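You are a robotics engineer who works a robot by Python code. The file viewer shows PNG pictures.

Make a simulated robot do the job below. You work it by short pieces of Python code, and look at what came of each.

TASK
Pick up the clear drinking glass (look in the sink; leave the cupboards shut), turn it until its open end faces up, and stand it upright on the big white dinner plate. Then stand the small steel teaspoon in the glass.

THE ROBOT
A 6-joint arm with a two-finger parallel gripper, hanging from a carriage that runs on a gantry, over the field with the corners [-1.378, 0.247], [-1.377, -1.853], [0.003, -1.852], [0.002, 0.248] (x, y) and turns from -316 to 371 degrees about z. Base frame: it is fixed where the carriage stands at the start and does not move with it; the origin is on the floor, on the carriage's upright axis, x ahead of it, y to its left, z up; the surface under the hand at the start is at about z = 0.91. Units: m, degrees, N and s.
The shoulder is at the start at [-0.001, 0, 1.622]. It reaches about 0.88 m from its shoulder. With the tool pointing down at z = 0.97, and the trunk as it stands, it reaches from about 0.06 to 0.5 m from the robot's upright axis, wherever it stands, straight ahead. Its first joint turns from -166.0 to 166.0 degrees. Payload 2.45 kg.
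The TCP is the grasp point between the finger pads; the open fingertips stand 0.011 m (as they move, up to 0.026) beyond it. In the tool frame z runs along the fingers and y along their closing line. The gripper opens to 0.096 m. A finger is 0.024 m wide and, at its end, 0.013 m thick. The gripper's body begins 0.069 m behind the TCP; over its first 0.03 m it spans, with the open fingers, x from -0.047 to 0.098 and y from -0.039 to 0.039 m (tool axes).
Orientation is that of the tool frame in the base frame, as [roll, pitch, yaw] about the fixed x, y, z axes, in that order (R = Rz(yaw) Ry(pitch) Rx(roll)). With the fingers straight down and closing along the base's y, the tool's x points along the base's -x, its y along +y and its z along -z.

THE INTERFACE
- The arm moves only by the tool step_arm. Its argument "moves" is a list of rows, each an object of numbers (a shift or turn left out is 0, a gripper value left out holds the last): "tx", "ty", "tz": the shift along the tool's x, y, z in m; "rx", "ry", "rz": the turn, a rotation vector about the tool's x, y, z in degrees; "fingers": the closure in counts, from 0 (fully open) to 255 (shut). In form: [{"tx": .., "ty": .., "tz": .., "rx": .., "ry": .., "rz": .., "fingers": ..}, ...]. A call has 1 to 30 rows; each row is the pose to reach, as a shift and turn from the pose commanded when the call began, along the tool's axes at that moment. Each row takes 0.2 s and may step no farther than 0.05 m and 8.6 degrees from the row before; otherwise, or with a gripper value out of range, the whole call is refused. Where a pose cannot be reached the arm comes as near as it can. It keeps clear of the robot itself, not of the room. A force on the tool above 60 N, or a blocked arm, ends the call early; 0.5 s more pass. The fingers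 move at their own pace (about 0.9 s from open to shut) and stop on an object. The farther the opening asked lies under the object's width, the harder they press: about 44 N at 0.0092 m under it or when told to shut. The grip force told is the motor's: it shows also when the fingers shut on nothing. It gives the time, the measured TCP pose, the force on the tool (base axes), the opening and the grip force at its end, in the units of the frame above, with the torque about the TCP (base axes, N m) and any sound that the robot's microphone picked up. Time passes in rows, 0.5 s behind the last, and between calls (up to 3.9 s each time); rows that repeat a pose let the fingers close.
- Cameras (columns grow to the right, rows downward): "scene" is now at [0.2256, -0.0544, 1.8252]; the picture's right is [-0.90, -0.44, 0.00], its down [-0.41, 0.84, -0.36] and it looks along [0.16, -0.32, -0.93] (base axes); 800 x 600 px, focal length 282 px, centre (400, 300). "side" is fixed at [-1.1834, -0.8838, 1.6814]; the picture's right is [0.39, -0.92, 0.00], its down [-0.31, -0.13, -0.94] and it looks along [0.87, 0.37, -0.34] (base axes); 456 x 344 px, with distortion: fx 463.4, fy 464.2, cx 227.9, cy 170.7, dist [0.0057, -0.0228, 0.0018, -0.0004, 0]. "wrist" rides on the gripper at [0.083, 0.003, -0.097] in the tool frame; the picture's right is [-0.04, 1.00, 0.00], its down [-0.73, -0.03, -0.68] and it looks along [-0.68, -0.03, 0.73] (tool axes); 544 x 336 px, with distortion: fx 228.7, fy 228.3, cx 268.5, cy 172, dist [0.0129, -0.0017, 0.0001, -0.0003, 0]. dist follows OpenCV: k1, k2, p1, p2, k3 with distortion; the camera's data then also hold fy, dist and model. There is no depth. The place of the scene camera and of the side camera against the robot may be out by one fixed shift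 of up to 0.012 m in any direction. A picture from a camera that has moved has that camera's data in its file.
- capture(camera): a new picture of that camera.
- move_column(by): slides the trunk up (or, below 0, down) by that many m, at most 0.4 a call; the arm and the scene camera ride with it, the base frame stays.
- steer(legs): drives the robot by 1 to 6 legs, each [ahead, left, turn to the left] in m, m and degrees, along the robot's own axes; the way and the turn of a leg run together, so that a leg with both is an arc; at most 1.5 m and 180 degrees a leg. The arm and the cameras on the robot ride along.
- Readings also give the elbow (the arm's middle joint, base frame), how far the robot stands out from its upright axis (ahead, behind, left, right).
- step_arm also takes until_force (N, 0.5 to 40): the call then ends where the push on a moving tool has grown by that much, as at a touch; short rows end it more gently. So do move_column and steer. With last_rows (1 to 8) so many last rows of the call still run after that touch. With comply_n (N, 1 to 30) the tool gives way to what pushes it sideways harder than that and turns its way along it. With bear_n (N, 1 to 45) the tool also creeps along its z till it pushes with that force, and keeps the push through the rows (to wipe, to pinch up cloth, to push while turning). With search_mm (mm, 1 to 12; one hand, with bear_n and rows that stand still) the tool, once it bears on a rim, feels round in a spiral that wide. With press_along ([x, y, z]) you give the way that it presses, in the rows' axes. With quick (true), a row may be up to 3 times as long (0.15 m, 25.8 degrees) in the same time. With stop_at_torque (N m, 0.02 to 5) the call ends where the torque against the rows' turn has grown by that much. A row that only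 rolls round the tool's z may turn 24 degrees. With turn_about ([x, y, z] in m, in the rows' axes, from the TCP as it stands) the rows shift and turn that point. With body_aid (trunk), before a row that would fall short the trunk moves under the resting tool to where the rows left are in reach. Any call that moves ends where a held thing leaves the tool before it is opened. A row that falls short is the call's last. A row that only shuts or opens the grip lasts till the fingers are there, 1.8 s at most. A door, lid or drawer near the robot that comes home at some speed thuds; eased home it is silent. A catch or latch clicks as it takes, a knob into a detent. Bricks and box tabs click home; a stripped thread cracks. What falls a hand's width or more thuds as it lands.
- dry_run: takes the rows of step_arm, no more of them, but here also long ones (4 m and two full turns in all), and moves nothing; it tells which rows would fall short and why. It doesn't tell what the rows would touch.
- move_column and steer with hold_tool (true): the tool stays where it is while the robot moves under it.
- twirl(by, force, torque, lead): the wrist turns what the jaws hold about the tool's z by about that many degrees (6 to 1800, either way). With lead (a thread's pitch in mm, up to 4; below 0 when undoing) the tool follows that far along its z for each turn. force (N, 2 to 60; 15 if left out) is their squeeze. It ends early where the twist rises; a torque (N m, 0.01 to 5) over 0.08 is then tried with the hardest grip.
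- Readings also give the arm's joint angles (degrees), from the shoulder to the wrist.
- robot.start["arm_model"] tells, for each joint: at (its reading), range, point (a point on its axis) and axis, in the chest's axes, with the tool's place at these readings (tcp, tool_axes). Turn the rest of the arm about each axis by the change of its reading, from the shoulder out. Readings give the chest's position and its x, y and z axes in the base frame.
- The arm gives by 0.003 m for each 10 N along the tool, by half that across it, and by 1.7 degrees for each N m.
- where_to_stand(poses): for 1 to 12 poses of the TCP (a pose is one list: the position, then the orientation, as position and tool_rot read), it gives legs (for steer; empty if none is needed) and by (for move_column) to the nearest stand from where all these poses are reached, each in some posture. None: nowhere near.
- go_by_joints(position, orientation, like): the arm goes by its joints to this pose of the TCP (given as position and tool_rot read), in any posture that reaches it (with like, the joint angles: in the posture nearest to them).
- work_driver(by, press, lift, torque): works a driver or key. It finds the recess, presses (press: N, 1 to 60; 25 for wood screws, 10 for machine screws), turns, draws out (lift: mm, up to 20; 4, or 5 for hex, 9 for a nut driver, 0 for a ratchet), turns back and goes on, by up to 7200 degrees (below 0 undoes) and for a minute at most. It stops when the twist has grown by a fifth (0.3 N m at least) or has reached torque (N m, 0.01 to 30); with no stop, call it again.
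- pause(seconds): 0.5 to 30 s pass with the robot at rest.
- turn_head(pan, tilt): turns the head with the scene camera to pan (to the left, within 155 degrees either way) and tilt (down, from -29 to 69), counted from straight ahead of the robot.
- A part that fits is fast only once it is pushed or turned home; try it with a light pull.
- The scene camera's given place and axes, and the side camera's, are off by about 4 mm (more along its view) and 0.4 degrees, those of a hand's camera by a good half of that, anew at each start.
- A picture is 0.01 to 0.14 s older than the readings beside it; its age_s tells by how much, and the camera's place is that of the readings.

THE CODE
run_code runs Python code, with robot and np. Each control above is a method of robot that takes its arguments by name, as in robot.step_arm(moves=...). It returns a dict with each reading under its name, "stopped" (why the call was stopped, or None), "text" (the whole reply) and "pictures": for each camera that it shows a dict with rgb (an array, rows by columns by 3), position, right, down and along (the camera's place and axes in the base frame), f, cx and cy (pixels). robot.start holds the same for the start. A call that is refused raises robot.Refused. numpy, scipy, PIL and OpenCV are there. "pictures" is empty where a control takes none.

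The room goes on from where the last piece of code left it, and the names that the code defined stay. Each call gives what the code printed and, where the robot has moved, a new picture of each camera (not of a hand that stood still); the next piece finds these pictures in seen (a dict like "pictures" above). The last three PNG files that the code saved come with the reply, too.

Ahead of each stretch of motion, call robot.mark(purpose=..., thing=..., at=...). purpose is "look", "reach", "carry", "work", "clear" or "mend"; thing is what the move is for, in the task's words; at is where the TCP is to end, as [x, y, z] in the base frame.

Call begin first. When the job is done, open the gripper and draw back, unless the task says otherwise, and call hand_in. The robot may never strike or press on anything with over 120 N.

Request:
begin()

```text
The code runs in /workdir/runs/start0.
time: 0.0
position: [0.3258, -0.1733, 1.0004]
tool_rot: [180.0, 0.1, -179.9]
wrist_force: [-0.8, 0.0, -0.3]
ft_torque: [-0.02, -0.02, -0.02]
gripper_width: 0.096
gripper_force: 0.1
joint angles: [28.0, 5.3, 0.0, 81.8, 0.0, -87.1, -28.0]
elbow: [0.0598, -0.0295, 1.2688]
trunk travel left (down, up): [-0.576, 0.026]
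robot x, y, heading: [-0.0014, -0.0005, 0.2]
stands out: [0.378, 0.094, 0.094, 0.244]
chest position: [-0.002, -0.0009, 1.6226]
chest axes: [[1.0, 0.0, 0.0], [0.0, 1.0, 0.0], [0.0, 0.0, 1.0]]
head pan, tilt: [-63.7, 68.8]
at 0 s; pictures: scene, wrist, side
```

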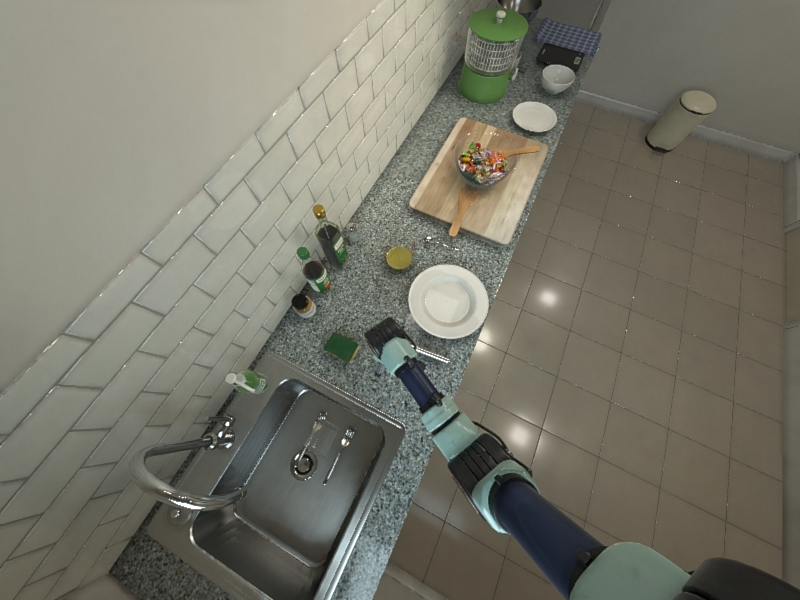

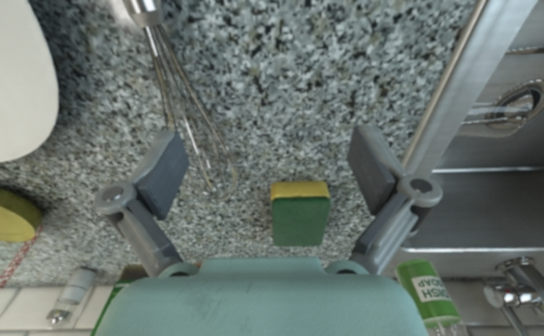

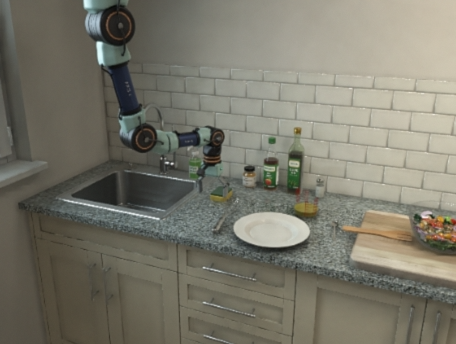

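```python
from PIL import Image
import json
s=robot.start
print({k:v for k,v in s.items() if k not in('pictures','text')})
for k,p in s['pictures'].items():
    print(k,{a:b for a,b in p.items() if a!='rgb'})
def crop(p,box,sc,name):
    im=Image.fromarray(p['rgb']).crop(box); im=im.resize((im.width*sc,im.height*sc),Image.BICUBIC); im.save(name)
P=s['pictures']
crop(P['scene'],(150,350,430,600),4,'a.png')
crop(P['scene'],(340,180,520,380),5,'b.png')
crop(P['side'],(40,130,380,280),3,'c.png')
```

```text
{'stopped': None, 'time': 0.0, 'position': [0.3258, -0.1733, 1.0004], 'tool_rot': [180.0, 0.1, -179.9], 'wrist_force': [-0.8, 0.0, -0.3], 'ft_torque': [-0.02, -0.02, -0.02], 'gripper_width': 0.096, 'gripper_force': 0.1, 'joint angles': [28.0, 5.3, 0.0, 81.8, 0.0, -87.1, -28.0], 'elbow': [0.0598, -0.0295, 1.2688], 'trunk travel left (down, up)': [-0.576, 0.026], 'robot x, y, heading': [-0.0014, -0.0005, 0.2], 'stands out': [0.378, 0.094, 0.094, 0.244], 'chest position': [-0.002, -0.0009, 1.6226], 'chest axes': [[1.0, 0.0, 0.0], [0.0, 1.0, 0.0], [0.0, 0.0, 1.0]], 'head pan, tilt': [-63.7, 68.8], 'arm_model': {'at': [27.98, 5.29, 0.0, 81.84, 0.0, -87.13, -27.99], 'range': [[-164.0, 164.0], [-66.0, 124.0], [0.0, 0.0], [2.0, 147.0], [-164.0, 164.0], [-115.0, 55.0], [-172.0, 172.0]], 'point': [[0.0, 0.0, 0.1009], [0.0, 0.0, 0.0], [0.0086, -0.0046, -0.1057], [0.0609, -0.0323, -0.3491], [0.1451, -0.0771, -0.3904], [0.3274, -0.1739, -0.4008], [0.3274, -0.1739, -0.4708]], 'axis': [[0.0, 0.0, -1.0], [-0.4692, -0.8831, 0.0], [0.0, 0.0, 0.0], [-0.4692, -0.8831, 0.0], [0.882, -0.4686, -0.0501], [-0.4692, -0.8831, 0.0001], [0.0, -0.0001, -1.0]], 'slides': [False, False, False, False, False, False, False], 'tcp': [0.3274, -0.174, -0.6224], 'tool_axes': [[-1.0, -0.0001, 0.0], [-0.0001, 1.0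, -0.0001], [0.0, -0.0001, -1.0]]}}
scene {'position': array([ 0.2256, -0.0544,  1.8252]), 'right': array([-0.8967, -0.4425,  0.    ]), 'down': array([-0.4125,  0.8358, -0.3624]), 'along': array([ 0.1604, -0.3249, -0.932 ]), 'f': 281.9, 'cx': 400.0, 'cy': 300.0, 'age_s': 0.014}
wrist {'position': array([ 0.2452, -0.1702,  1.0986]), 'right': array([3.920e-02, 9.992e-01, 2.000e-04]), 'down': array([ 0.7349, -0.029 ,  0.6776]), 'along': array([ 0.6771, -0.0263, -0.7355]), 'f': 228.7, 'cx': 268.5, 'cy': 172.0, 'fy': 228.3, 'dist': array([ 0.0129, -0.0017,  0.0001, -0.0003,  0.    ]), 'model': 'radial', 'age_s': 0.038}
side {'position': array([-1.1834, -0.8838,  1.6814]), 'right': array([ 0.392, -0.92 ,  0.   ]), 'down': array([-0.3087, -0.1315, -0.942 ]), 'along': array([ 0.8666,  0.3692, -0.3355]), 'f': 463.4, 'cx': 227.9, 'cy': 170.7, 'fy': 464.2, 'dist': array([ 0.0057, -0.0228,  0.0018, -0.0004,  0.    ]), 'model': 'radial', 'age_s': 0.02}
at 0 s; pictures: a.png, b.png, c.png
```

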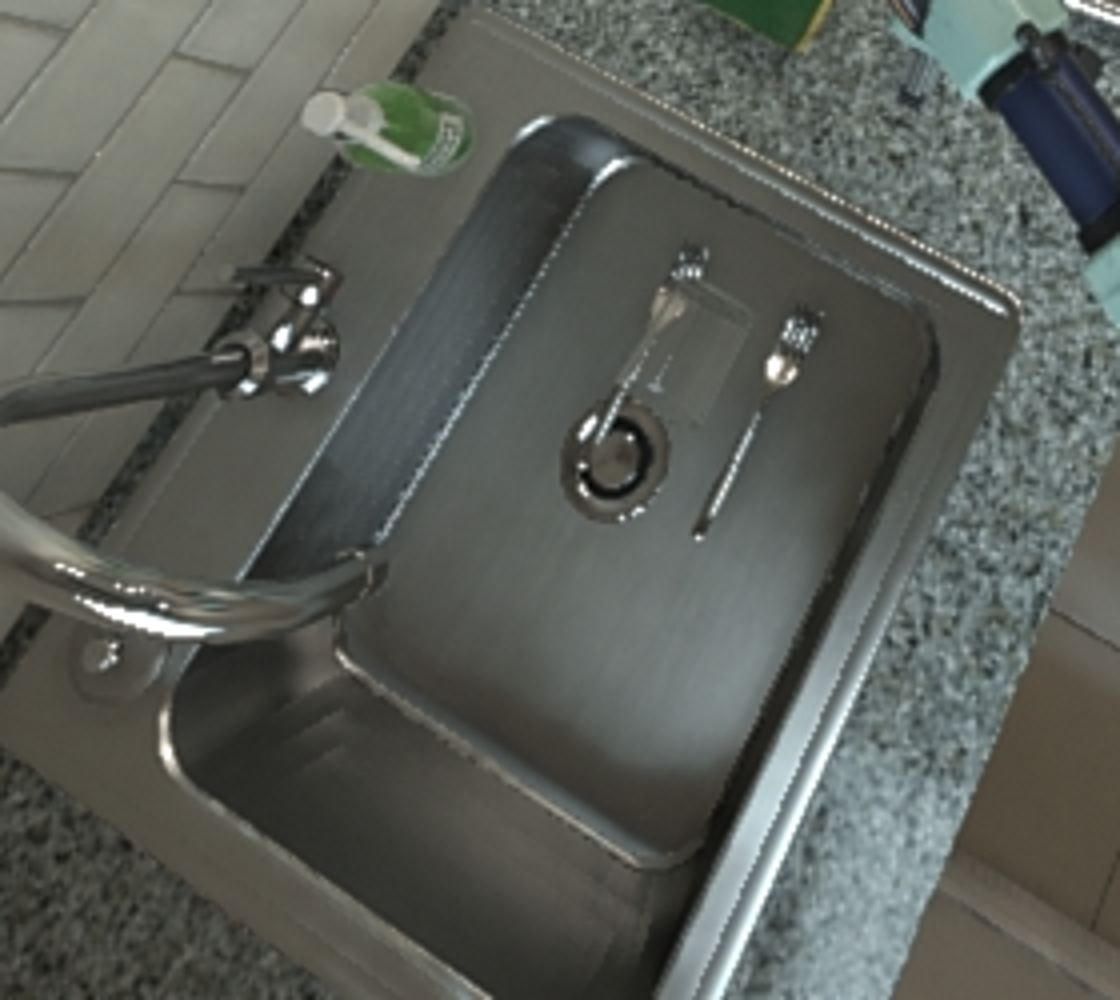

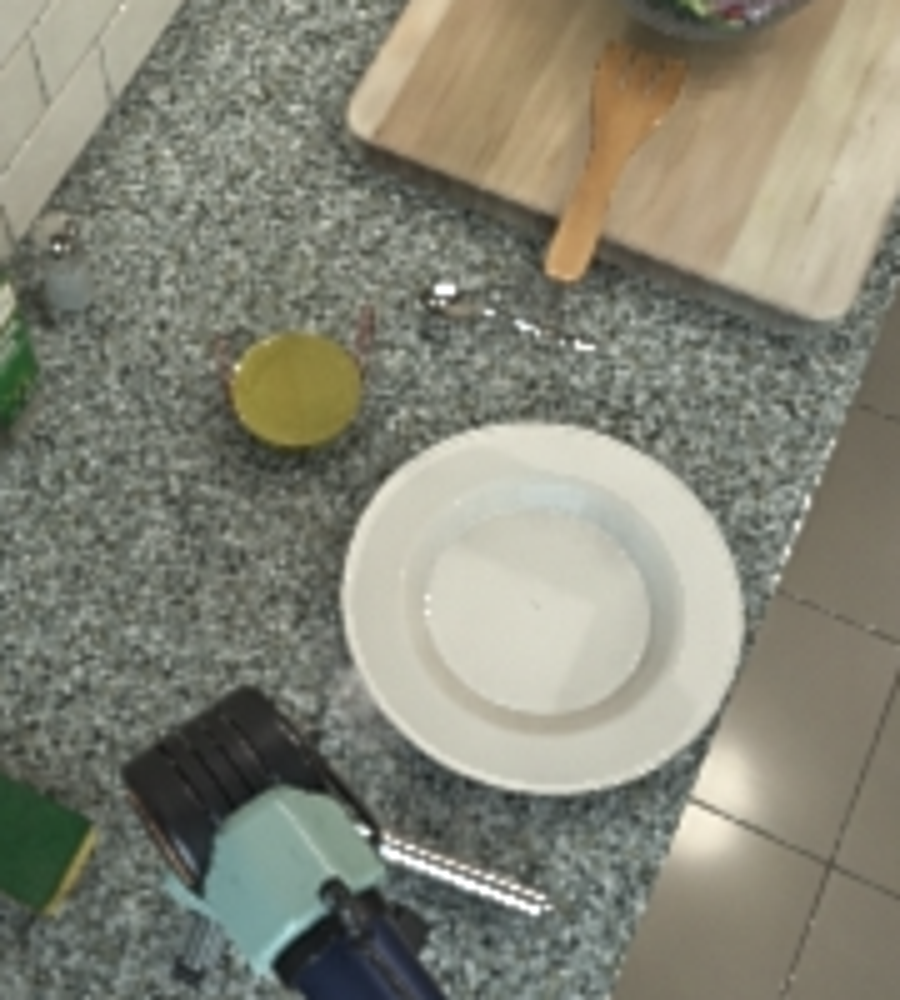

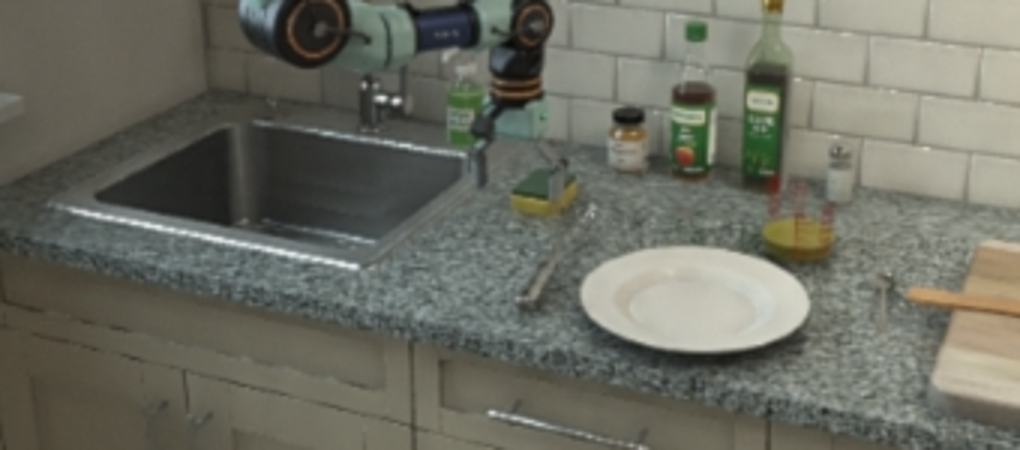

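```python
import cv2
from scipy.spatial.transform import Rotation as Rot
def avg(cam,n=8):
    ps=[robot.capture(camera=cam)['pictures'][cam] for i in range(n)]
    p=dict(ps[-1]); p['f32']=np.mean([q['rgb'].astype(np.float32) for q in ps],0); p['rgb']=np.clip(p['f32']+.5,0,255).astype(np.uint8)
    print(cam,'std',np.std([q['rgb'].astype(np.float32) for q in ps],0).mean())
    return p
def KD(p):
    K=np.array([[p['f'],0,p['cx']],[0,p.get('fy',p['f']),p['cy']],[0,0,1.]]); return K,np.array(p.get('dist',np.zeros(5)),float)
def ray(p,u,v):
    K,D=KD(p); x,y=cv2.undistortPoints(np.array([[[u,v]]],float),K,D)[0,0]
    d=x*np.array(p['right'])+y*np.array(p['down'])+np.array(p['along']); return np.array(p['position']),d/np.linalg.norm(d)
def onz(p,u,v,z):
    o,d=ray(p,u,v); return o+d*(z-o[2])/d[2]
def proj(p,X):
    X=np.atleast_2d(X)-np.array(p['position']); R=np.array([p['right'],p['down'],p['along']]); K,D=KD(p)
    return cv2.projectPoints((X@R.T).reshape(-1,1,3),np.zeros(3),np.zeros(3),K,D)[0].reshape(-1,2)
def tri(obs):
    A=np.zeros((3,3));b=np.zeros(3);rs=[ray(*o) for o in obs]
    for o,d in rs:
        M=np.eye(3)-np.outer(d,d);A+=M;b+=M@o
    X=np.linalg.solve(A,b); return X,[round(float(np.linalg.norm(np.cross(X-o,d))),4) for o,d in rs]
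def zoom(p,box,sc,name,lo=None,hi=None,pts=None,lines=None,grid=10):
    a=p.get('f32',p['rgb']).astype(np.float32)[box[1]:box[3],box[0]:box[2]]
    if lo is not None: a=(a-lo)/(hi-lo)*255
    a=np.clip(cv2.resize(a,None,fx=sc,fy=sc,interpolation=cv2.INTER_CUBIC),0,255).astype(np.uint8).copy()
    T=lambda q:(int(round((q[0]-box[0]+.5)*sc-.5)),int(round((q[1]-box[1]+.5)*sc-.5)))
    if grid:
        for u in range((box[0]//grid+1)*grid,box[2],grid):
            x=T((u,0))[0]; cv2.line(a,(x,0),(x,8),(255,255,0),1); cv2.putText(a,str(u),(x-12,20),0,.38,(255,255,0),1)
        for v in range((box[1]//grid+1)*grid,box[3],grid):
            y=T((0,v))[1]; cv2.line(a,(0,y),(8,y),(255,255,0),1); cv2.putText(a,str(v),(10,y+4),0,.38,(255,255,0),1)
    if pts is not None:
        for q in pts: cv2.circle(a,T(q),2,(255,0,0),-1)
    if lines is not None:
        for L in lines: cv2.polylines(a,[np.array([T(q) for q in L])],False,(255,0,0),1)
    Image.fromarray(a).save(name)
S0=avg('scene');D0=avg('side');W0=avg('wrist')
zoom(S0,(280,400,370,495),11,'a.png',40,160)
zoom(W0,(424,0,544,200),5,'b.png',grid=20)
zoom(S0,(410,220,480,265),14,'c.png')
```

```text
scene std 0.7096936
side std 0.6962505
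wrist std 3.6230783
at 0 s; pictures: a.png, b.png, c.png
```

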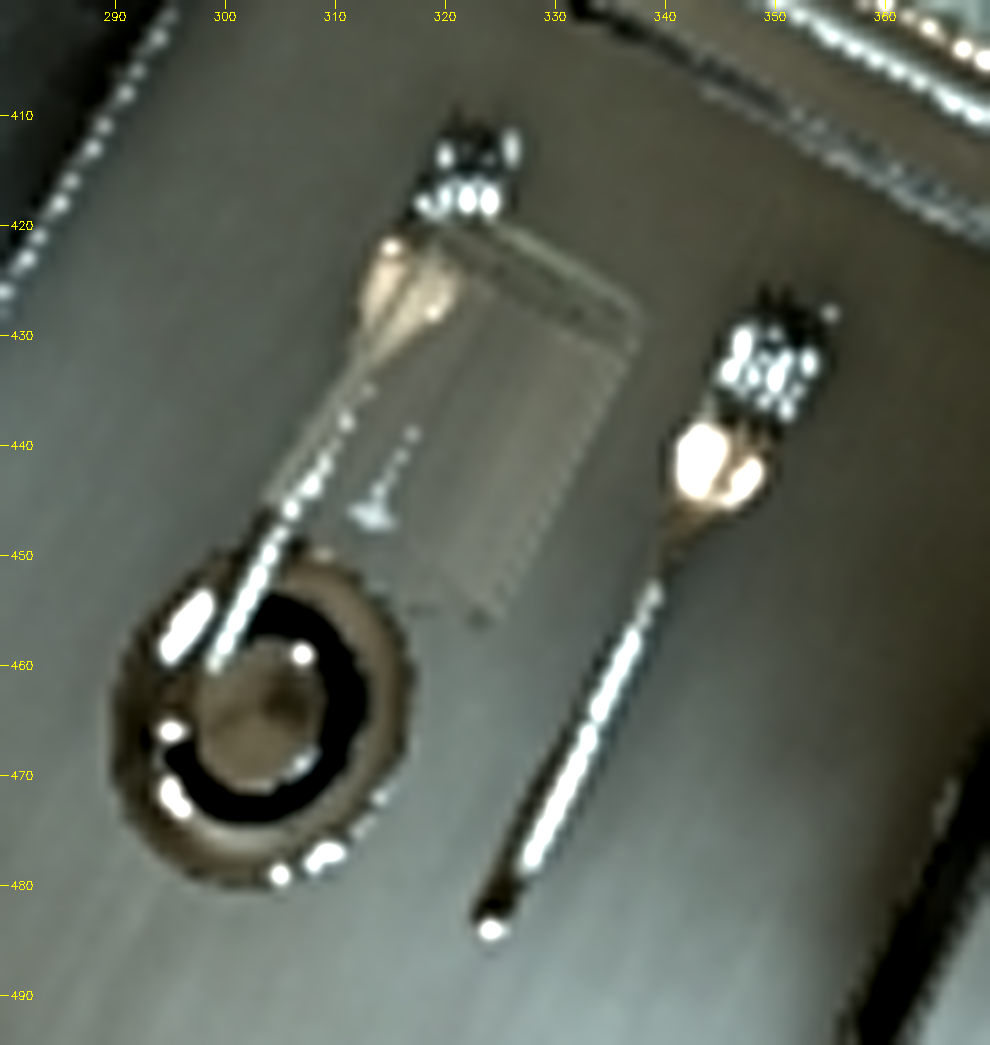

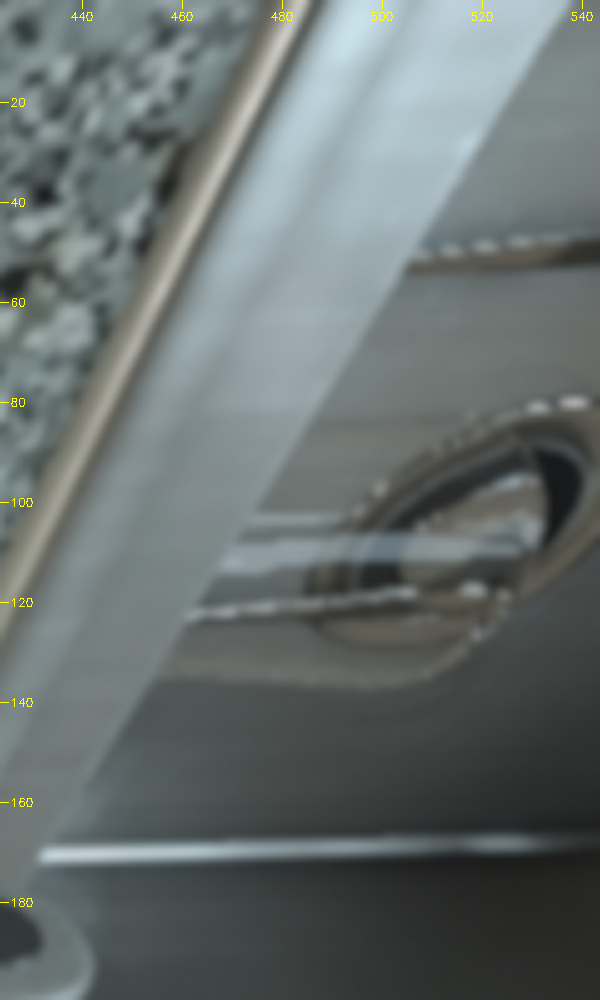

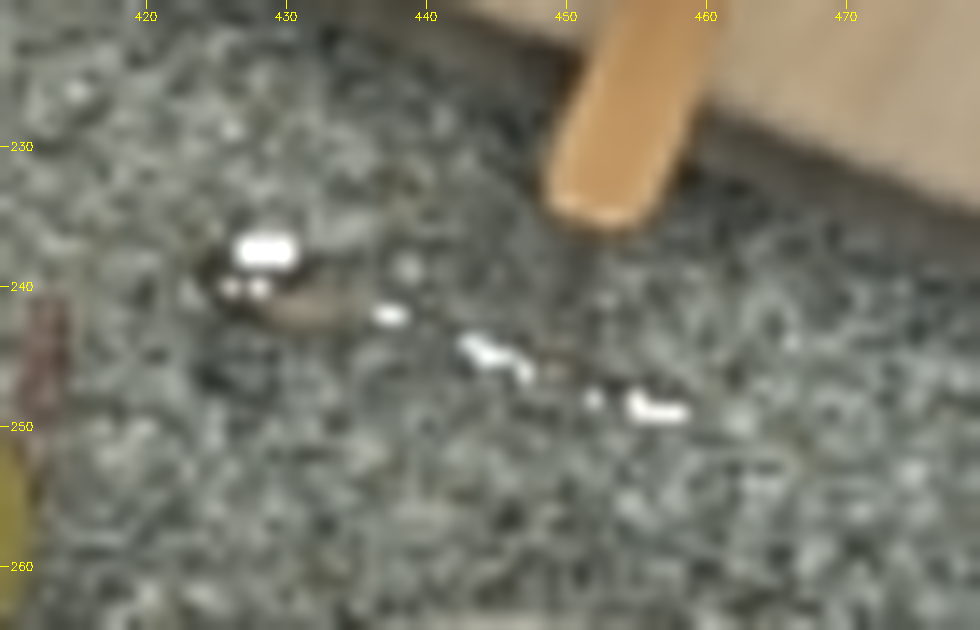

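```python
np.set_printoptions(precision=4,suppress=True)
print('drain',tri([(S0,303.3,464.5),(W0,516,103.5)]))
for z in (0.73,0.75,0.77):
    print(z,[onz(S0,*q,z) for q in [(319,419.5),(338.5,428),(324.5,456.5),(303.5,445)]])
print('forks',[onz(S0,*q,0.735) for q in [(323.5,411),(299,460),(352,427),(324,484)]])
print('sink rim inner',[onz(S0,*q,0.912) for q in [(287,376),(388,428),(187,538),(311,598)]])
print('sink outer',[onz(S0,*q,0.912) for q in [(266,351),(406,427),(148,525)]])
print('sink floor',[onz(S0,*q,0.735) for q in [(303,387),(232,514),(315,570)]])
print('plate',tri([(S0,448.5,301.5),(D0,271.5,229.3)]),[onz(S0,*q,0.935) for q in [(408.5,300),(489,303),(448,264.5),(448,338.5)]])
print('plate well',tri([(S0,447.3,302.3),(D0,272,233.5)]))
print('spoon',tri([(S0,428,239),(D0,334.5,222.5)]),onz(S0,424,238.5,.915),onz(S0,459,249,.915))
zoom(D0,(60,80,260,240),5,'a.png',grid=20)
zoom(D0,(220,160,380,270),7,'b.png',grid=10)
zoom(S0,(110,390,290,540),6,'c.png',grid=10)
```

```text
drain (array([0.4443, 0.2479, 0.7261]), [0.0003, 0.0003])
0.73 [array([0.4709, 0.1035, 0.73  ]), array([0.3941, 0.0966, 0.73  ]), array([0.3914, 0.1946, 0.73  ]), array([0.4755, 0.1968, 0.73  ])]
0.75 [array([0.4665, 0.1006, 0.75  ]), array([0.391 , 0.0938, 0.75  ]), array([0.3884, 0.19  , 0.75  ]), array([0.4709, 0.1922, 0.75  ])]
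0.77 [array([0.462 , 0.0978, 0.77  ]), array([0.388, 0.091, 0.77 ]), array([0.3853, 0.1855, 0.77  ]), array([0.4664, 0.1876, 0.77  ])]
forks [array([0.4704, 0.0717, 0.735 ]), array([0.4628, 0.2408, 0.735 ]), array([0.3523, 0.072 , 0.735 ]), array([0.3496, 0.2627, 0.735 ])]
sink rim inner [array([0.588 , 0.0146, 0.912 ]), array([0.235 , 0.0068, 0.912 ]), array([0.5868, 0.4731, 0.912 ]), array([0.2308, 0.4305, 0.912 ])]
sink outer [array([ 0.6943, -0.0208,  0.912 ]), array([ 0.1885, -0.0192,  0.912 ]), array([0.6987, 0.4973, 0.912 ])]
sink floor [array([0.5824, 0.0347, 0.735 ]), array([0.5703, 0.4634, 0.735 ]), array([0.256 , 0.4647, 0.735 ])]
plate (array([ 0.2327, -0.4407,  0.9328]), [0.0075, 0.0075]) [array([ 0.353 , -0.3775,  0.935 ]), array([ 0.1047, -0.4879,  0.935 ]), array([ 0.2855, -0.5621,  0.935 ]), array([ 0.1815, -0.3139,  0.935 ])]
plate well (array([ 0.2351, -0.4428,  0.9158]), [0.007, 0.007])
spoon (array([ 0.3962, -0.6368,  0.9252]), [0.0026, 0.0026]) [ 0.4113 -0.6359  0.915 ] [ 0.2753 -0.6518  0.915 ]
at 0 s; pictures: a.png, b.png, c.png
```

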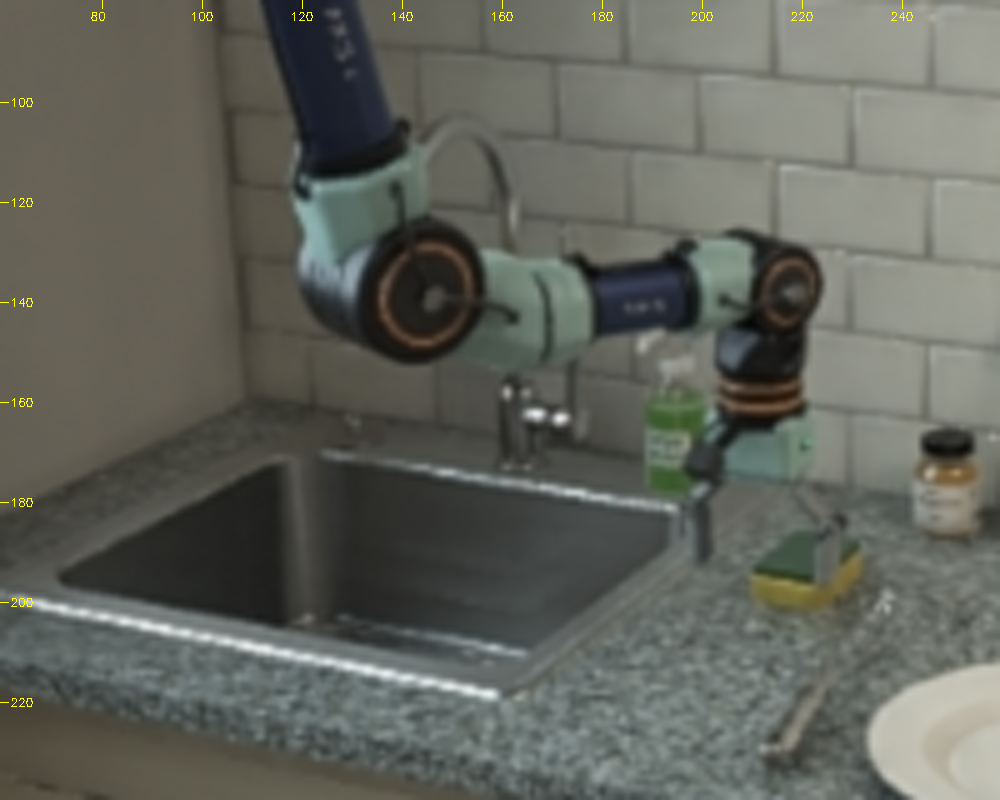

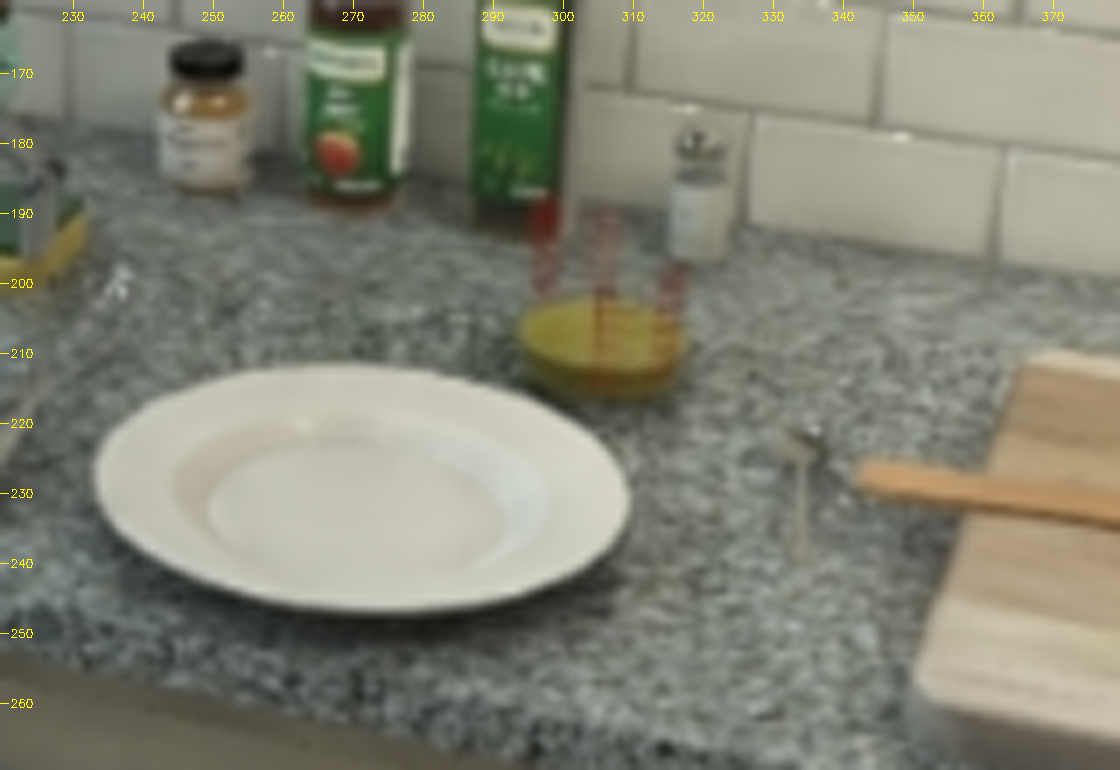

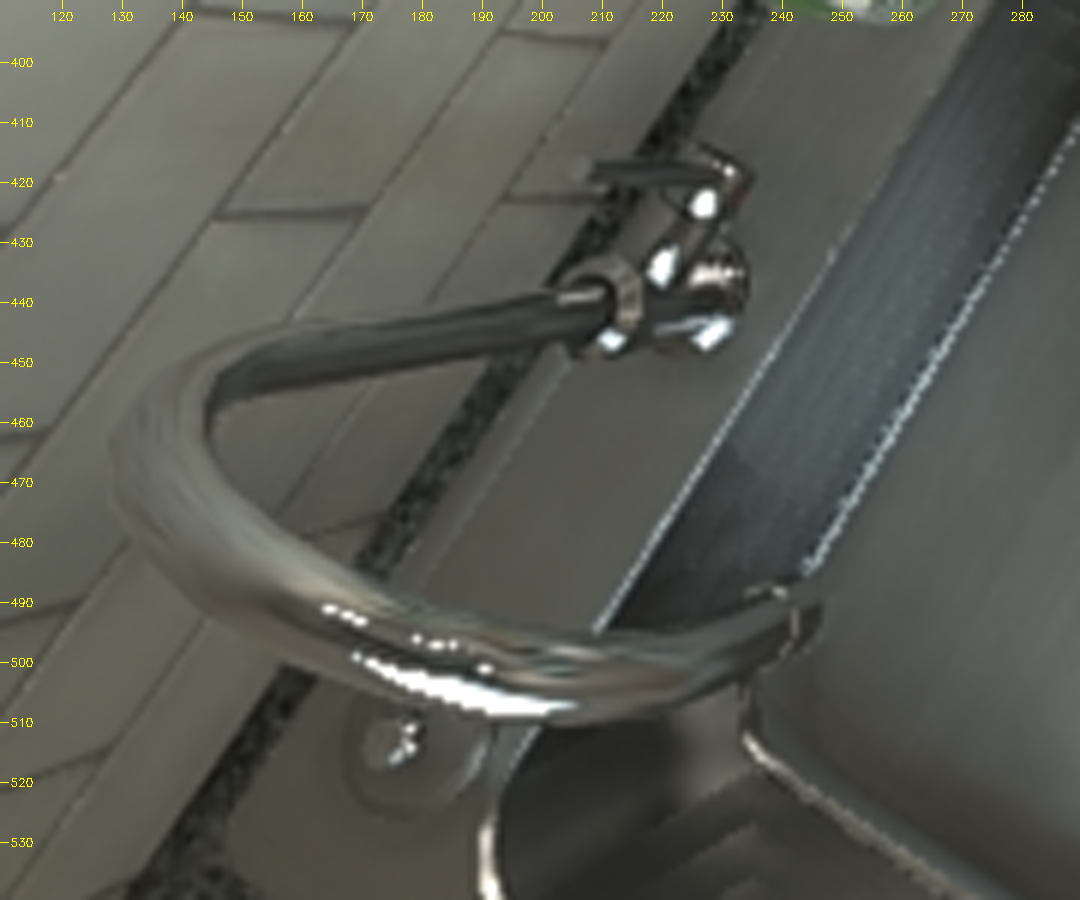

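```python
from scipy.optimize import least_squares
AM=robot.start['arm_model']
at=np.array(AM['at']);PT=np.array(AM['point']);AX=np.array(AM['axis']);RG=np.array(AM['range'])
R0=np.array(AM['tool_axes']).T;T0=np.array(AM['tcp'])
def fk(q,chest):
    R=np.eye(3);t=np.zeros(3);pts=[]
    for i in range(7):
        pts.append(R@PT[i]+t+chest)
        if np.linalg.norm(AX[i])<.5: continue
        Ri=Rot.from_rotvec(AX[i]/np.linalg.norm(AX[i])*np.radians(q[i]-at[i])).as_matrix()
        t=t+R@(PT[i]-Ri@PT[i]);R=R@Ri
    return R@T0+t+chest,R@R0,np.array(pts)
IDX=[0,1,3,4,5,6]
def ik(p,R,chest,q0):
    def full(x):
        q=np.zeros(7);q[IDX]=x;return q
    def f(x):
        a,B,_=fk(full(x),chest);return np.r_[(a-p),0.2*Rot.from_matrix(B@R.T).as_rotvec()]
    x0=np.clip(np.array(q0,float)[IDX],RG[IDX,0]+.01,RG[IDX,1]-.01)
    r=least_squares(f,x0,bounds=(RG[IDX,0],RG[IDX,1]),x_scale=50.,xtol=1e-10,ftol=1e-10,gtol=1e-12)
    return full(r.x),np.linalg.norm(r.fun)
def frame(z,x):
    z=np.array(z,float);z/=np.linalg.norm(z);x=np.array(x,float);x-=z*(x@z);x/=np.linalg.norm(x);return np.c_[x,np.cross(z,x),z]
def RZ(d):return Rot.from_euler('z',d,degrees=True).as_matrix()
def RX(d):return Rot.from_euler('x',d,degrees=True).as_matrix()
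def RY(d):return Rot.from_euler('y',d,degrees=True).as_matrix()
print('faucet base',tri([(S0,226,440),(D0,163,173)]),onz(S0,226,440,.915))
for uv in [(240,493),(220,503),(190,503),(160,493),(137,468),(150,450),(208,441),(207,418)]:
    o,d=ray(S0,*uv);X=o+d*(0.24-o[1])/d[1];print(uv,X,proj(D0,X))
q0=np.array(robot.start['joint angles'])
G=np.array([0.425,0.145,0.767])
for opt,al in (('B',30),('B',35),('B',40),('A',50),('A',55)):
    a=np.radians(al);z=[0,-np.sin(a),-np.cos(a)];R=frame(z,[0,1,0] if opt=='B' else [0,-1,0])
    for ch in ([0,0,1.30],[0,0,1.34],[0,.12,1.36],[0,.12,1.40],[0,.24,1.38],[0,.24,1.42]):
        q,e=ik(G,R,np.array(ch),[-30,30,0,50,0,-70,100 if opt=='B' else -50]);_,_,pts=fk(q,np.array(ch))
        print(opt,al,ch,q.round(0),round(e,4),'elbow',pts[3].round(3),'wrist',pts[5].round(3))
```

```text
faucet base (array([0.6441, 0.2411, 0.9138]), [0.0026, 0.0026]) [0.6423 0.243  0.915 ]
(240, 493) [0.4541 0.24   1.1282] [[137.9385 140.3474]]
(220, 503) [0.455  0.24   1.1975] [[137.0087 124.7838]]
(190, 503) [0.4835 0.24   1.2462] [[139.9769 112.321 ]]
(160, 493) [0.5282 0.24   1.2685] [[145.3204 105.3006]]
(137, 468) [0.6029 0.24   1.2485] [[154.5651 106.5766]]
(150, 450) [0.6487 0.24   1.1787] [[160.5165 119.457 ]]
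(208, 441) [0.6471 0.24   0.9945] [[162.1977 157.0361]]
(207, 418) [0.7658 0.24   0.8522] [[175.3998 176.8648]]
B 30 [0, 0, 1.3] [ -31.   27.    0.   62.  -26. -104.  118.] 0.0 elbow [0.165 0.099 1.001] wrist [0.425 0.256 0.959]
B 30 [0, 0, 1.34] [-31.  29.   0.  51. -26. -96. 122.] 0.0 elbow [0.174 0.105 1.048] wrist [0.425 0.256 0.959]
B 30 [0, 0.12, 1.36] [-18.  19.   0.  63. -28. -92. 109.] 0.0 elbow [0.143 0.166 1.037] wrist [0.425 0.256 0.959]
B 30 [0, 0.12, 1.4] [-18.  22.   0.  50. -29. -83. 114.] 0.0 elbow [0.16  0.171 1.086] wrist [0.425 0.256 0.959]
B 30 [0, 0.24, 1.38] [ -2.  16.   0.  63. -30. -82.  97.] 0.0 elbow [0.133 0.245 1.05 ] wrist [0.425 0.256 0.959]
B 30 [0, 0.24, 1.42] [ -2.  20.   0.  50. -31. -74. 102.] 0.0 elbow [0.153 0.246 1.099] wrist [0.425 0.256 0.959]
B 35 [0, 0, 1.3] [ -33.   29.    0.   56.  -30. -104.  120.] 0.0 elbow [0.172 0.11  1.009] wrist [0.425 0.272 0.949]
B 35 [0, 0, 1.34] [-33.  32.   0.  43. -29. -95. 125.] 0.0 elbow [0.185 0.118 1.06 ] wrist [0.425 0.272 0.949]
B 35 [0, 0.12, 1.36] [-20.  21.   0.  58. -33. -92. 112.] 0.0 elbow [0.151 0.174 1.042] wrist [0.425 0.272 0.949]
B 35 [0, 0.12, 1.4] [-20.  25.   0.  43. -33. -83. 118.] 0.0 elbow [0.172 0.181 1.094] wrist [0.425 0.272 0.949]
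B 35 [0, 0.24, 1.38] [ -4.  17.   0.  60. -35. -82. 101.] 0.0 elbow [0.138 0.25  1.052] wrist [0.425 0.272 0.949]
B 35 [0, 0.24, 1.42] [ -4.  21.   0.  45. -37. -73. 107.] 0.0 elbow [0.162 0.252 1.103] wrist [0.425 0.272 0.949]
B 40 [0, 0, 1.3] [ -34.   32.    0.   49.  -33. -104.  122.] 0.0 elbow [0.181 0.122 1.019] wrist [0.425 0.287 0.937]
B 40 [0, 0, 1.34] [-34.  37.   0.  32. -32. -94. 129.] 0.0 elbow [0.201 0.136 1.079] wrist [0.425 0.287 0.937]
B 40 [0, 0.12, 1.36] [-22.  23.   0.  52. -37. -92. 116.] 0.0 elbow [0.16  0.183 1.048] wrist [0.425 0.287 0.937]
B 40 [0, 0.12, 1.4] [-22.  29.   0.  34. -37. -82. 123.] 0.0 elbow [0.189 0.194 1.108] wrist [0.425 0.287 0.937]
B 40 [0, 0.24, 1.38] [ -6.  18.   0.  56. -40. -82. 105.] 0.0 elbow [0.144 0.256 1.055] wrist [0.425 0.287 0.937]
B 40 [0, 0.24, 1.42] [ -6.  24.   0.  39. -42. -73. 113.] 0.0 elbow [0.175 0.26  1.111] wrist [0.425 0.287 0.937]
A 50 [0, 0, 1.3] [ -37.   41.    0.   26.  -39. -100.  -49.] 0.0 elbow [0.21  0.156 1.059] wrist [0.425 0.315 0.909]
A 50 [0, 0, 1.34] [-36.  45.   0.  13. -38. -90. -43.] 0.0134 elbow [0.222 0.164 1.115] wrist [0.412 0.305 0.921]
A 50 [0, 0.12, 1.36] [-25.  30.   0.  35. -44. -91. -56.] 0.0 elbow [0.188 0.206 1.071] wrist [0.425 0.315 0.909]
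A 50 [0, 0.12, 1.4] [-24.  38.   0.  13. -45. -78. -45.] 0.0106 elbow [0.223 0.221 1.142] wrist [0.415 0.308 0.92 ]
A 50 [0, 0.24, 1.38] [-10.  22.   0.  44. -50. -82. -65.] 0.0 elbow [0.166 0.269 1.067] wrist [0.425 0.315 0.909]
A 50 [0, 0.24, 1.42] [-10.  34.   0.  13. -53. -69. -50.] 0.0045 elbow [0.226 0.279 1.148] wrist [0.42  0.313 0.914]
A 55 [0, 0, 1.3] [-38.  47.   0.  13. -41. -97. -44.] 0.0069 elbow [0.225 0.173 1.085] wrist [0.418 0.322 0.9  ]
A 55 [0, 0, 1.34] [-38.  44.   0.  13. -40. -91. -42.] 0.0235 elbow [0.217 0.166 1.112] wrist [0.404 0.31  0.916]
A 55 [0, 0.12, 1.36] [-26.  40.   0.  13. -48. -86. -45.] 0.001 elbow [0.228 0.231 1.11 ] wrist [0.424 0.326 0.895]
A 55 [0, 0.12, 1.4] [-26.  37.   0.  13. -48. -80. -44.] 0.0205 elbow [0.218 0.225 1.139] wrist [0.406 0.314 0.915]
A 55 [0, 0.24, 1.38] [-12.  26.   0.  33. -54. -82. -59.] 0.0 elbow [0.186 0.278 1.079] wrist [0.425 0.327 0.894]
A 55 [0, 0.24, 1.42] [-11.  33.   0.  13. -57. -71. -48.] 0.0136 elbow [0.221 0.283 1.145] wrist [0.412 0.321 0.908]
at 0 s; pictures: none, as the robot has not moved
```

```python
print('counter edge',[onz(S0,*q,0.91) for q in [(510,262),(465,375),(400,535)]])
print('wall y',onz(S0,110,572,.91))
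al=35;a=np.radians(al)
Rg=frame([0,-np.sin(a),-np.cos(a)],[0,1,0])
PL=np.array([0.234,-0.44,0.97])
rng=np.random.default_rng(0)
def allik(p,R,ch,n=12):
    out=[]
    for i in range(n):
        q,e=ik(p,R,np.array(ch),rng.uniform(RG[:,0],RG[:,1])*[.5,.5,0,1,1,1,1])
        if e<1e-4 and not any(np.abs(q-o).max()<2 for o in out): out.append(q)
    return out
for ch in ([0,0,1.34],[0,0,1.5],[0,.12,1.38],[0,.12,1.52],[0,-.45,1.55],[0,-.7,1.55]):
    for phi in (-90,-60,-30,0,30,60,90):
        R=RZ(phi-90)@RX(90)@Rg
        for q in allik(PL,R,ch,8):
            pts=fk(q,np.array(ch))[2];print(ch,phi,q.round(0),'elbow',pts[3].round(2),'wrist',pts[5].round(2))
```

```text
counter edge [array([ 0.0868, -0.6868,  0.91  ]), array([ 0.0867, -0.2364,  0.91  ]), array([0.0895, 0.2214, 0.91  ])]
wall y [0.7146 0.6145 0.91  ]
[0, 0, 1.34] -90 [  48.    4.    0.  113.  -35.  -74. -142.] elbow [ 0.04 -0.05  0.99] wrist [ 0.23 -0.26  1.1 ]
[0, 0, 1.34] -30 [ 78.   6.   0. 112.  38. -77. 137.] elbow [ 0.02 -0.07  0.99] wrist [ 0.08 -0.35  1.1 ]
[0, 0, 1.34] 0 [ 83.  19.   0.  93.  55. -97. 112.] elbow [ 0.02 -0.15  1.02] wrist [ 0.05 -0.44  1.1 ]
[0, 0, 1.34] 30 [  82.   35.    0.   67.   57. -115.   88.] elbow [ 0.03 -0.23  1.07] wrist [ 0.08 -0.53  1.1 ]
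[0, 0, 1.34] 60 [  77.   66.    0.    5.   37. -112.   45.] elbow [ 0.08 -0.33  1.23] wrist [ 0.14 -0.6   1.1 ]
[0, 0, 1.5] -90 [  48.    2.    0.   86.  -45.  -51. -120.] elbow [ 0.03 -0.03  1.15] wrist [ 0.23 -0.26  1.1 ]
[0, 0, 1.5] -90 [ 48.   2.   0.  86. 135.  51.  60.] elbow [ 0.03 -0.03  1.15] wrist [ 0.23 -0.26  1.1 ]
[0, 0, 1.5] -30 [ 78.   3.   0.  84.  48. -55. 115.] elbow [ 0.01 -0.05  1.15] wrist [ 0.08 -0.35  1.1 ]
[0, 0, 1.5] -30 [  78.    3.    0.   84. -132.   55.  -65.] elbow [ 0.01 -0.05  1.15] wrist [ 0.08 -0.35  1.1 ]
[0, 0, 1.5] 0 [ 83.  19.   0.  63.  56. -80.  87.] elbow [ 0.02 -0.15  1.18] wrist [ 0.05 -0.44  1.1 ]
[0, 0.12, 1.38] -90 [  58.   18.    0.   87.  -30.  -58. -143.] elbow [ 0.07 -0.    1.05] wrist [ 0.23 -0.26  1.1 ]
[0, 0.12, 1.38] -60 [ 70.  15.   0.  91.  11. -52. 167.] elbow [0.04 0.   1.05] wrist [ 0.14 -0.28  1.1 ]
[0, 0.12, 1.38] -30 [ 81.  23.   0.  80.  43. -67. 125.] elbow [ 0.03 -0.05  1.07] wrist [ 0.08 -0.35  1.1 ]
[0, 0.12, 1.38] 0 [ 85.  41.   0.  49.  55. -85.  93.] elbow [ 0.02 -0.14  1.14] wrist [ 0.05 -0.44  1.1 ]
[0, 0.12, 1.52] -90 [  58.   20.    0.   57.  -47.  -36. -120.] elbow [ 0.08 -0.01  1.2 ] wrist [ 0.23 -0.26  1.1 ]
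[0, 0.12, 1.52] -60 [ 70.  17.   0.  62.  20. -26. 156.] elbow [ 0.05 -0.01  1.19] wrist [ 0.14 -0.28  1.1 ]
[0, 0.12, 1.52] -30 [  81.   28.    0.   45. -122.   48.  -82.] elbow [ 0.03 -0.07  1.22] wrist [ 0.08 -0.35  1.1 ]
[0, 0.12, 1.52] -30 [ 81.  28.   0.  45.  58. -48.  98.] elbow [ 0.03 -0.07  1.22] wrist [ 0.08 -0.35  1.1 ]
[0, -0.45, 1.55] -90 [ -39.   -4.    0.   82.  -44. -113.  -55.] elbow [ 0.01 -0.44  1.19] wrist [ 0.23 -0.26  1.1 ]
[0, -0.45, 1.55] -60 [-49. -17.   0.  94. -51. -98. -68.] elbow [-0.04 -0.5   1.2 ] wrist [ 0.14 -0.28  1.1 ]
[0, -0.45, 1.55] -30 [127. -62.   0. 103.  61. -68.  44.] elbow [ 0.18 -0.21  1.35] wrist [ 0.08 -0.35  1.1 ]
[0, -0.45, 1.55] -30 [-53. -31.   0. 103. -58. -74. -79.] elbow [-0.09 -0.57  1.23] wrist [ 0.08 -0.35  1.1 ]
[0, -0.45, 1.55] 0 [ -11.  -41.    0.  106.  -41.  -13. -134.] elbow [-0.2  -0.49  1.26] wrist [ 0.05 -0.44  1.1 ]
[0, -0.45, 1.55] 0 [-11. -41.   0. 106. 139.  13.  46.] elbow [-0.2  -0.49  1.26] wrist [ 0.05 -0.44  1.1 ]
[0, -0.45, 1.55] 30 [ 46. -33.   0. 103.  59. -68.  81.] elbow [-0.11 -0.33  1.23] wrist [ 0.08 -0.53  1.1 ]
[0, -0.45, 1.55] 60 [ 46. -19.   0.  96.  52. -95.  70.] elbow [-0.06 -0.39  1.2 ] wrist [ 0.14 -0.6   1.1 ]
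[0, -0.45, 1.55] 90 [  36.   -6.    0.   84.   45. -111.   58.] elbow [-0.   -0.45  1.19] wrist [ 0.23 -0.62  1.1 ]
[0, -0.7, 1.55] -60 [ -71.   22.    0.   47.  -40. -108.  -48.] elbow [ 0.05 -0.54  1.24] wrist [ 0.14 -0.28  1.1 ]
[0, -0.7, 1.55] -30 [-78.   6.   0.  71. -52. -96. -69.] elbow [ 0.02 -0.63  1.2 ] wrist [ 0.08 -0.35  1.1 ]
[0, -0.7, 1.55] 0 [-79. -10.   0.  88. -57. -74. -87.] elbow [-0.   -0.72  1.2 ] wrist [ 0.05 -0.44  1.1 ]
[0, -0.7, 1.55] 30 [ -66.  -22.    0.   98.  -51.  -38. -114.] elbow [-0.04 -0.79  1.21] wrist [ 0.08 -0.53  1.1 ]
[0, -0.7, 1.55] 30 [-66. -22.   0.  98. 129.  38.  66.] elbow [-0.04 -0.79  1.21] wrist [ 0.08 -0.53  1.1 ]
[0, -0.7, 1.55] 60 [ -36.  -24.    0.   99. -137.   30.  -54.] elbow [-0.09 -0.76  1.21] wrist [ 0.14 -0.6   1.1 ]
[0, -0.7, 1.55] 60 [-36. -24.   0.  99.  43. -30. 126.] elbow [-0.09 -0.76  1.21] wrist [ 0.14 -0.6   1.1 ]
[0, -0.7, 1.55] 90 [-19. -13.   0.  91.  57. -68.  90.] elbow [-0.04 -0.71  1.2 ] wrist [ 0.23 -0.62  1.1 ]
at 0 s; pictures: none, as the robot has not moved
```

```python
from scipy.spatial.transform import Slerp
from scipy.interpolate import PchipInterpolator
last=robot.start
def pose(r=None):
    r=r or last
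    return np.array(r['position']),Rot.from_euler('xyz',r['tool_rot'],degrees=True).as_matrix()
def show(r):
    global last
    last=r
    print({k:v for k,v in r.items() if k not in('pictures','text','chest axes','arm_model','stands out','head pan, tilt')})
def path(wps,ds=0.03,da=6.5,ease=True,start=None,n=None):
    p0,Rs=start or pose()
    W=[(p0,Rs)]+[(np.array(p,float),R) for p,R in wps]
    c=[0]
    for (a,A),(b,B) in zip(W,W[1:]): c.append(c[-1]+max(np.linalg.norm(b-a)/ds,np.degrees(Rot.from_matrix(B@A.T).magnitude())/da,1e-3))
    f=PchipInterpolator(c,np.array([w[0] for w in W]));sl=Slerp(c,Rot.from_matrix(np.array([w[1] for w in W])))
    n=n or int(np.ceil(c[-1]))+(2 if ease else 0)
    w=np.ones(n)
    if ease and n>=5: w[[0,-1]]=.35;w[[1,-2]]=.75
    t=np.minimum(np.cumsum(w)/w.sum()*c[-1],c[-1])
    return [(f(x),sl(x).as_matrix()) for x in t]
def rows(ps,fing=None,ref=None):
    p0,Rs=ref or pose();out=[]
    for i,(p,R) in enumerate(ps):
        t=Rs.T@(p-p0);r=np.degrees(Rot.from_matrix(Rs.T@R).as_rotvec())
        d=dict(zip(('tx','ty','tz','rx','ry','rz'),map(float,np.r_[t,r])))
        if fing is not None: d['fingers']=float(fing[i] if hasattr(fing,'__len__') else fing)
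        out.append(d)
    return out
def check(ps,ch=None,q=None,every=2):
    ch=np.array(last['chest position'] if ch is None else ch);q=np.array(last['joint angles'] if q is None else q)
    for i,(p,R) in enumerate(ps):
        q,e=ik(p,R,ch,q);pts=fk(q,ch)[2]
        if i%every==0 or i==len(ps)-1 or e>1e-3: print(i,p.round(3),q.round(0),round(e,4),'el',pts[3].round(3),'wr',pts[5].round(3))
    return q
robot.mark(purpose='reach',thing='clear drinking glass',at=[0.425,0.145,0.767])
show(robot.steer(legs=[[0,0.235,0]]))
```

```text
{'stopped': None, 'time': 1.9, 'position': [0.3264, 0.058, 1.0009], 'tool_rot': [180.0, 0.0, 179.8], 'wrist_force': [0.9, -0.3, 0.6], 'ft_torque': [-0.01, 0.02, -0.03], 'gripper_width': 0.096, 'gripper_force': 0.1, 'joint angles': [28.0, 5.3, 0.0, 81.8, 0.0, -87.1, -28.0], 'elbow': [0.0591, 0.199, 1.2735], 'trunk travel left (down, up)': [-0.576, 0.026], 'robot x, y, heading': [-0.001, 0.2373, -0.1], 'chest position': [-0.0013, 0.232, 1.6221]}
at 2 s; pictures: scene, wrist, side
```

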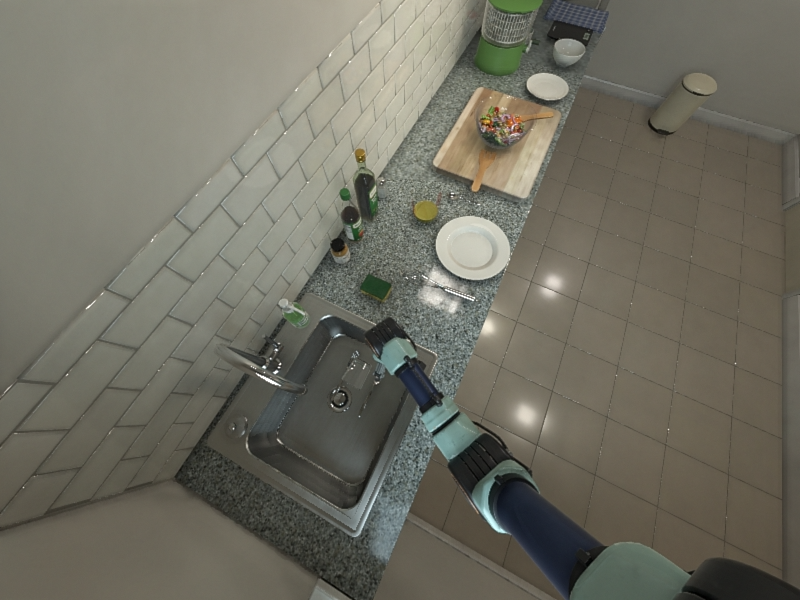

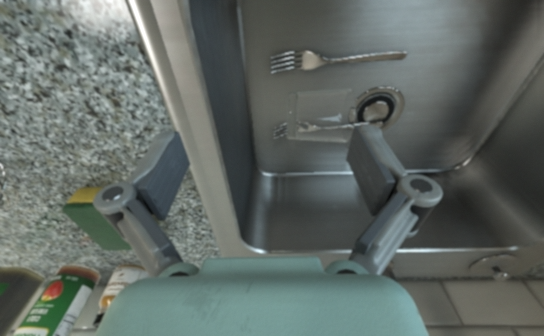

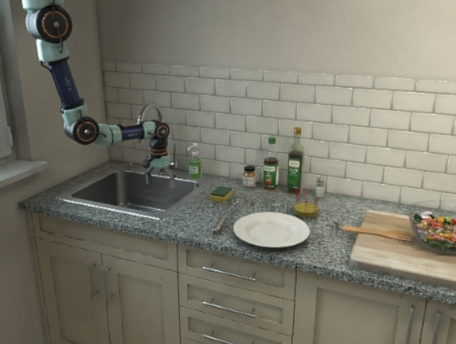

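```python
S1=avg('scene');W1=avg('wrist',12);D1=avg('side')
r=robot.capture(camera='wrist');print({k:v for k,v in r.items() if k!='pictures'})
print(W1['position'],seen['wrist']['position'],S1['position'],seen['scene']['position'])
zoom(W1,(260,40,420,160),7,'a.png',40,190)
zoom(S1,(320,340,400,420),12,'b.png',40,170)
```

```text
scene std 0.7092417
wrist std 3.8470504
side std 0.6961641
{'stopped': None, 'text': 'taken', 'taken': ''}
[0.2441 0.0623 1.0973] [0.2441 0.0623 1.0973] [0.2256 0.1781 1.8252] [0.2256 0.1781 1.8252]
at 2 s; pictures: a.png, b.png
```

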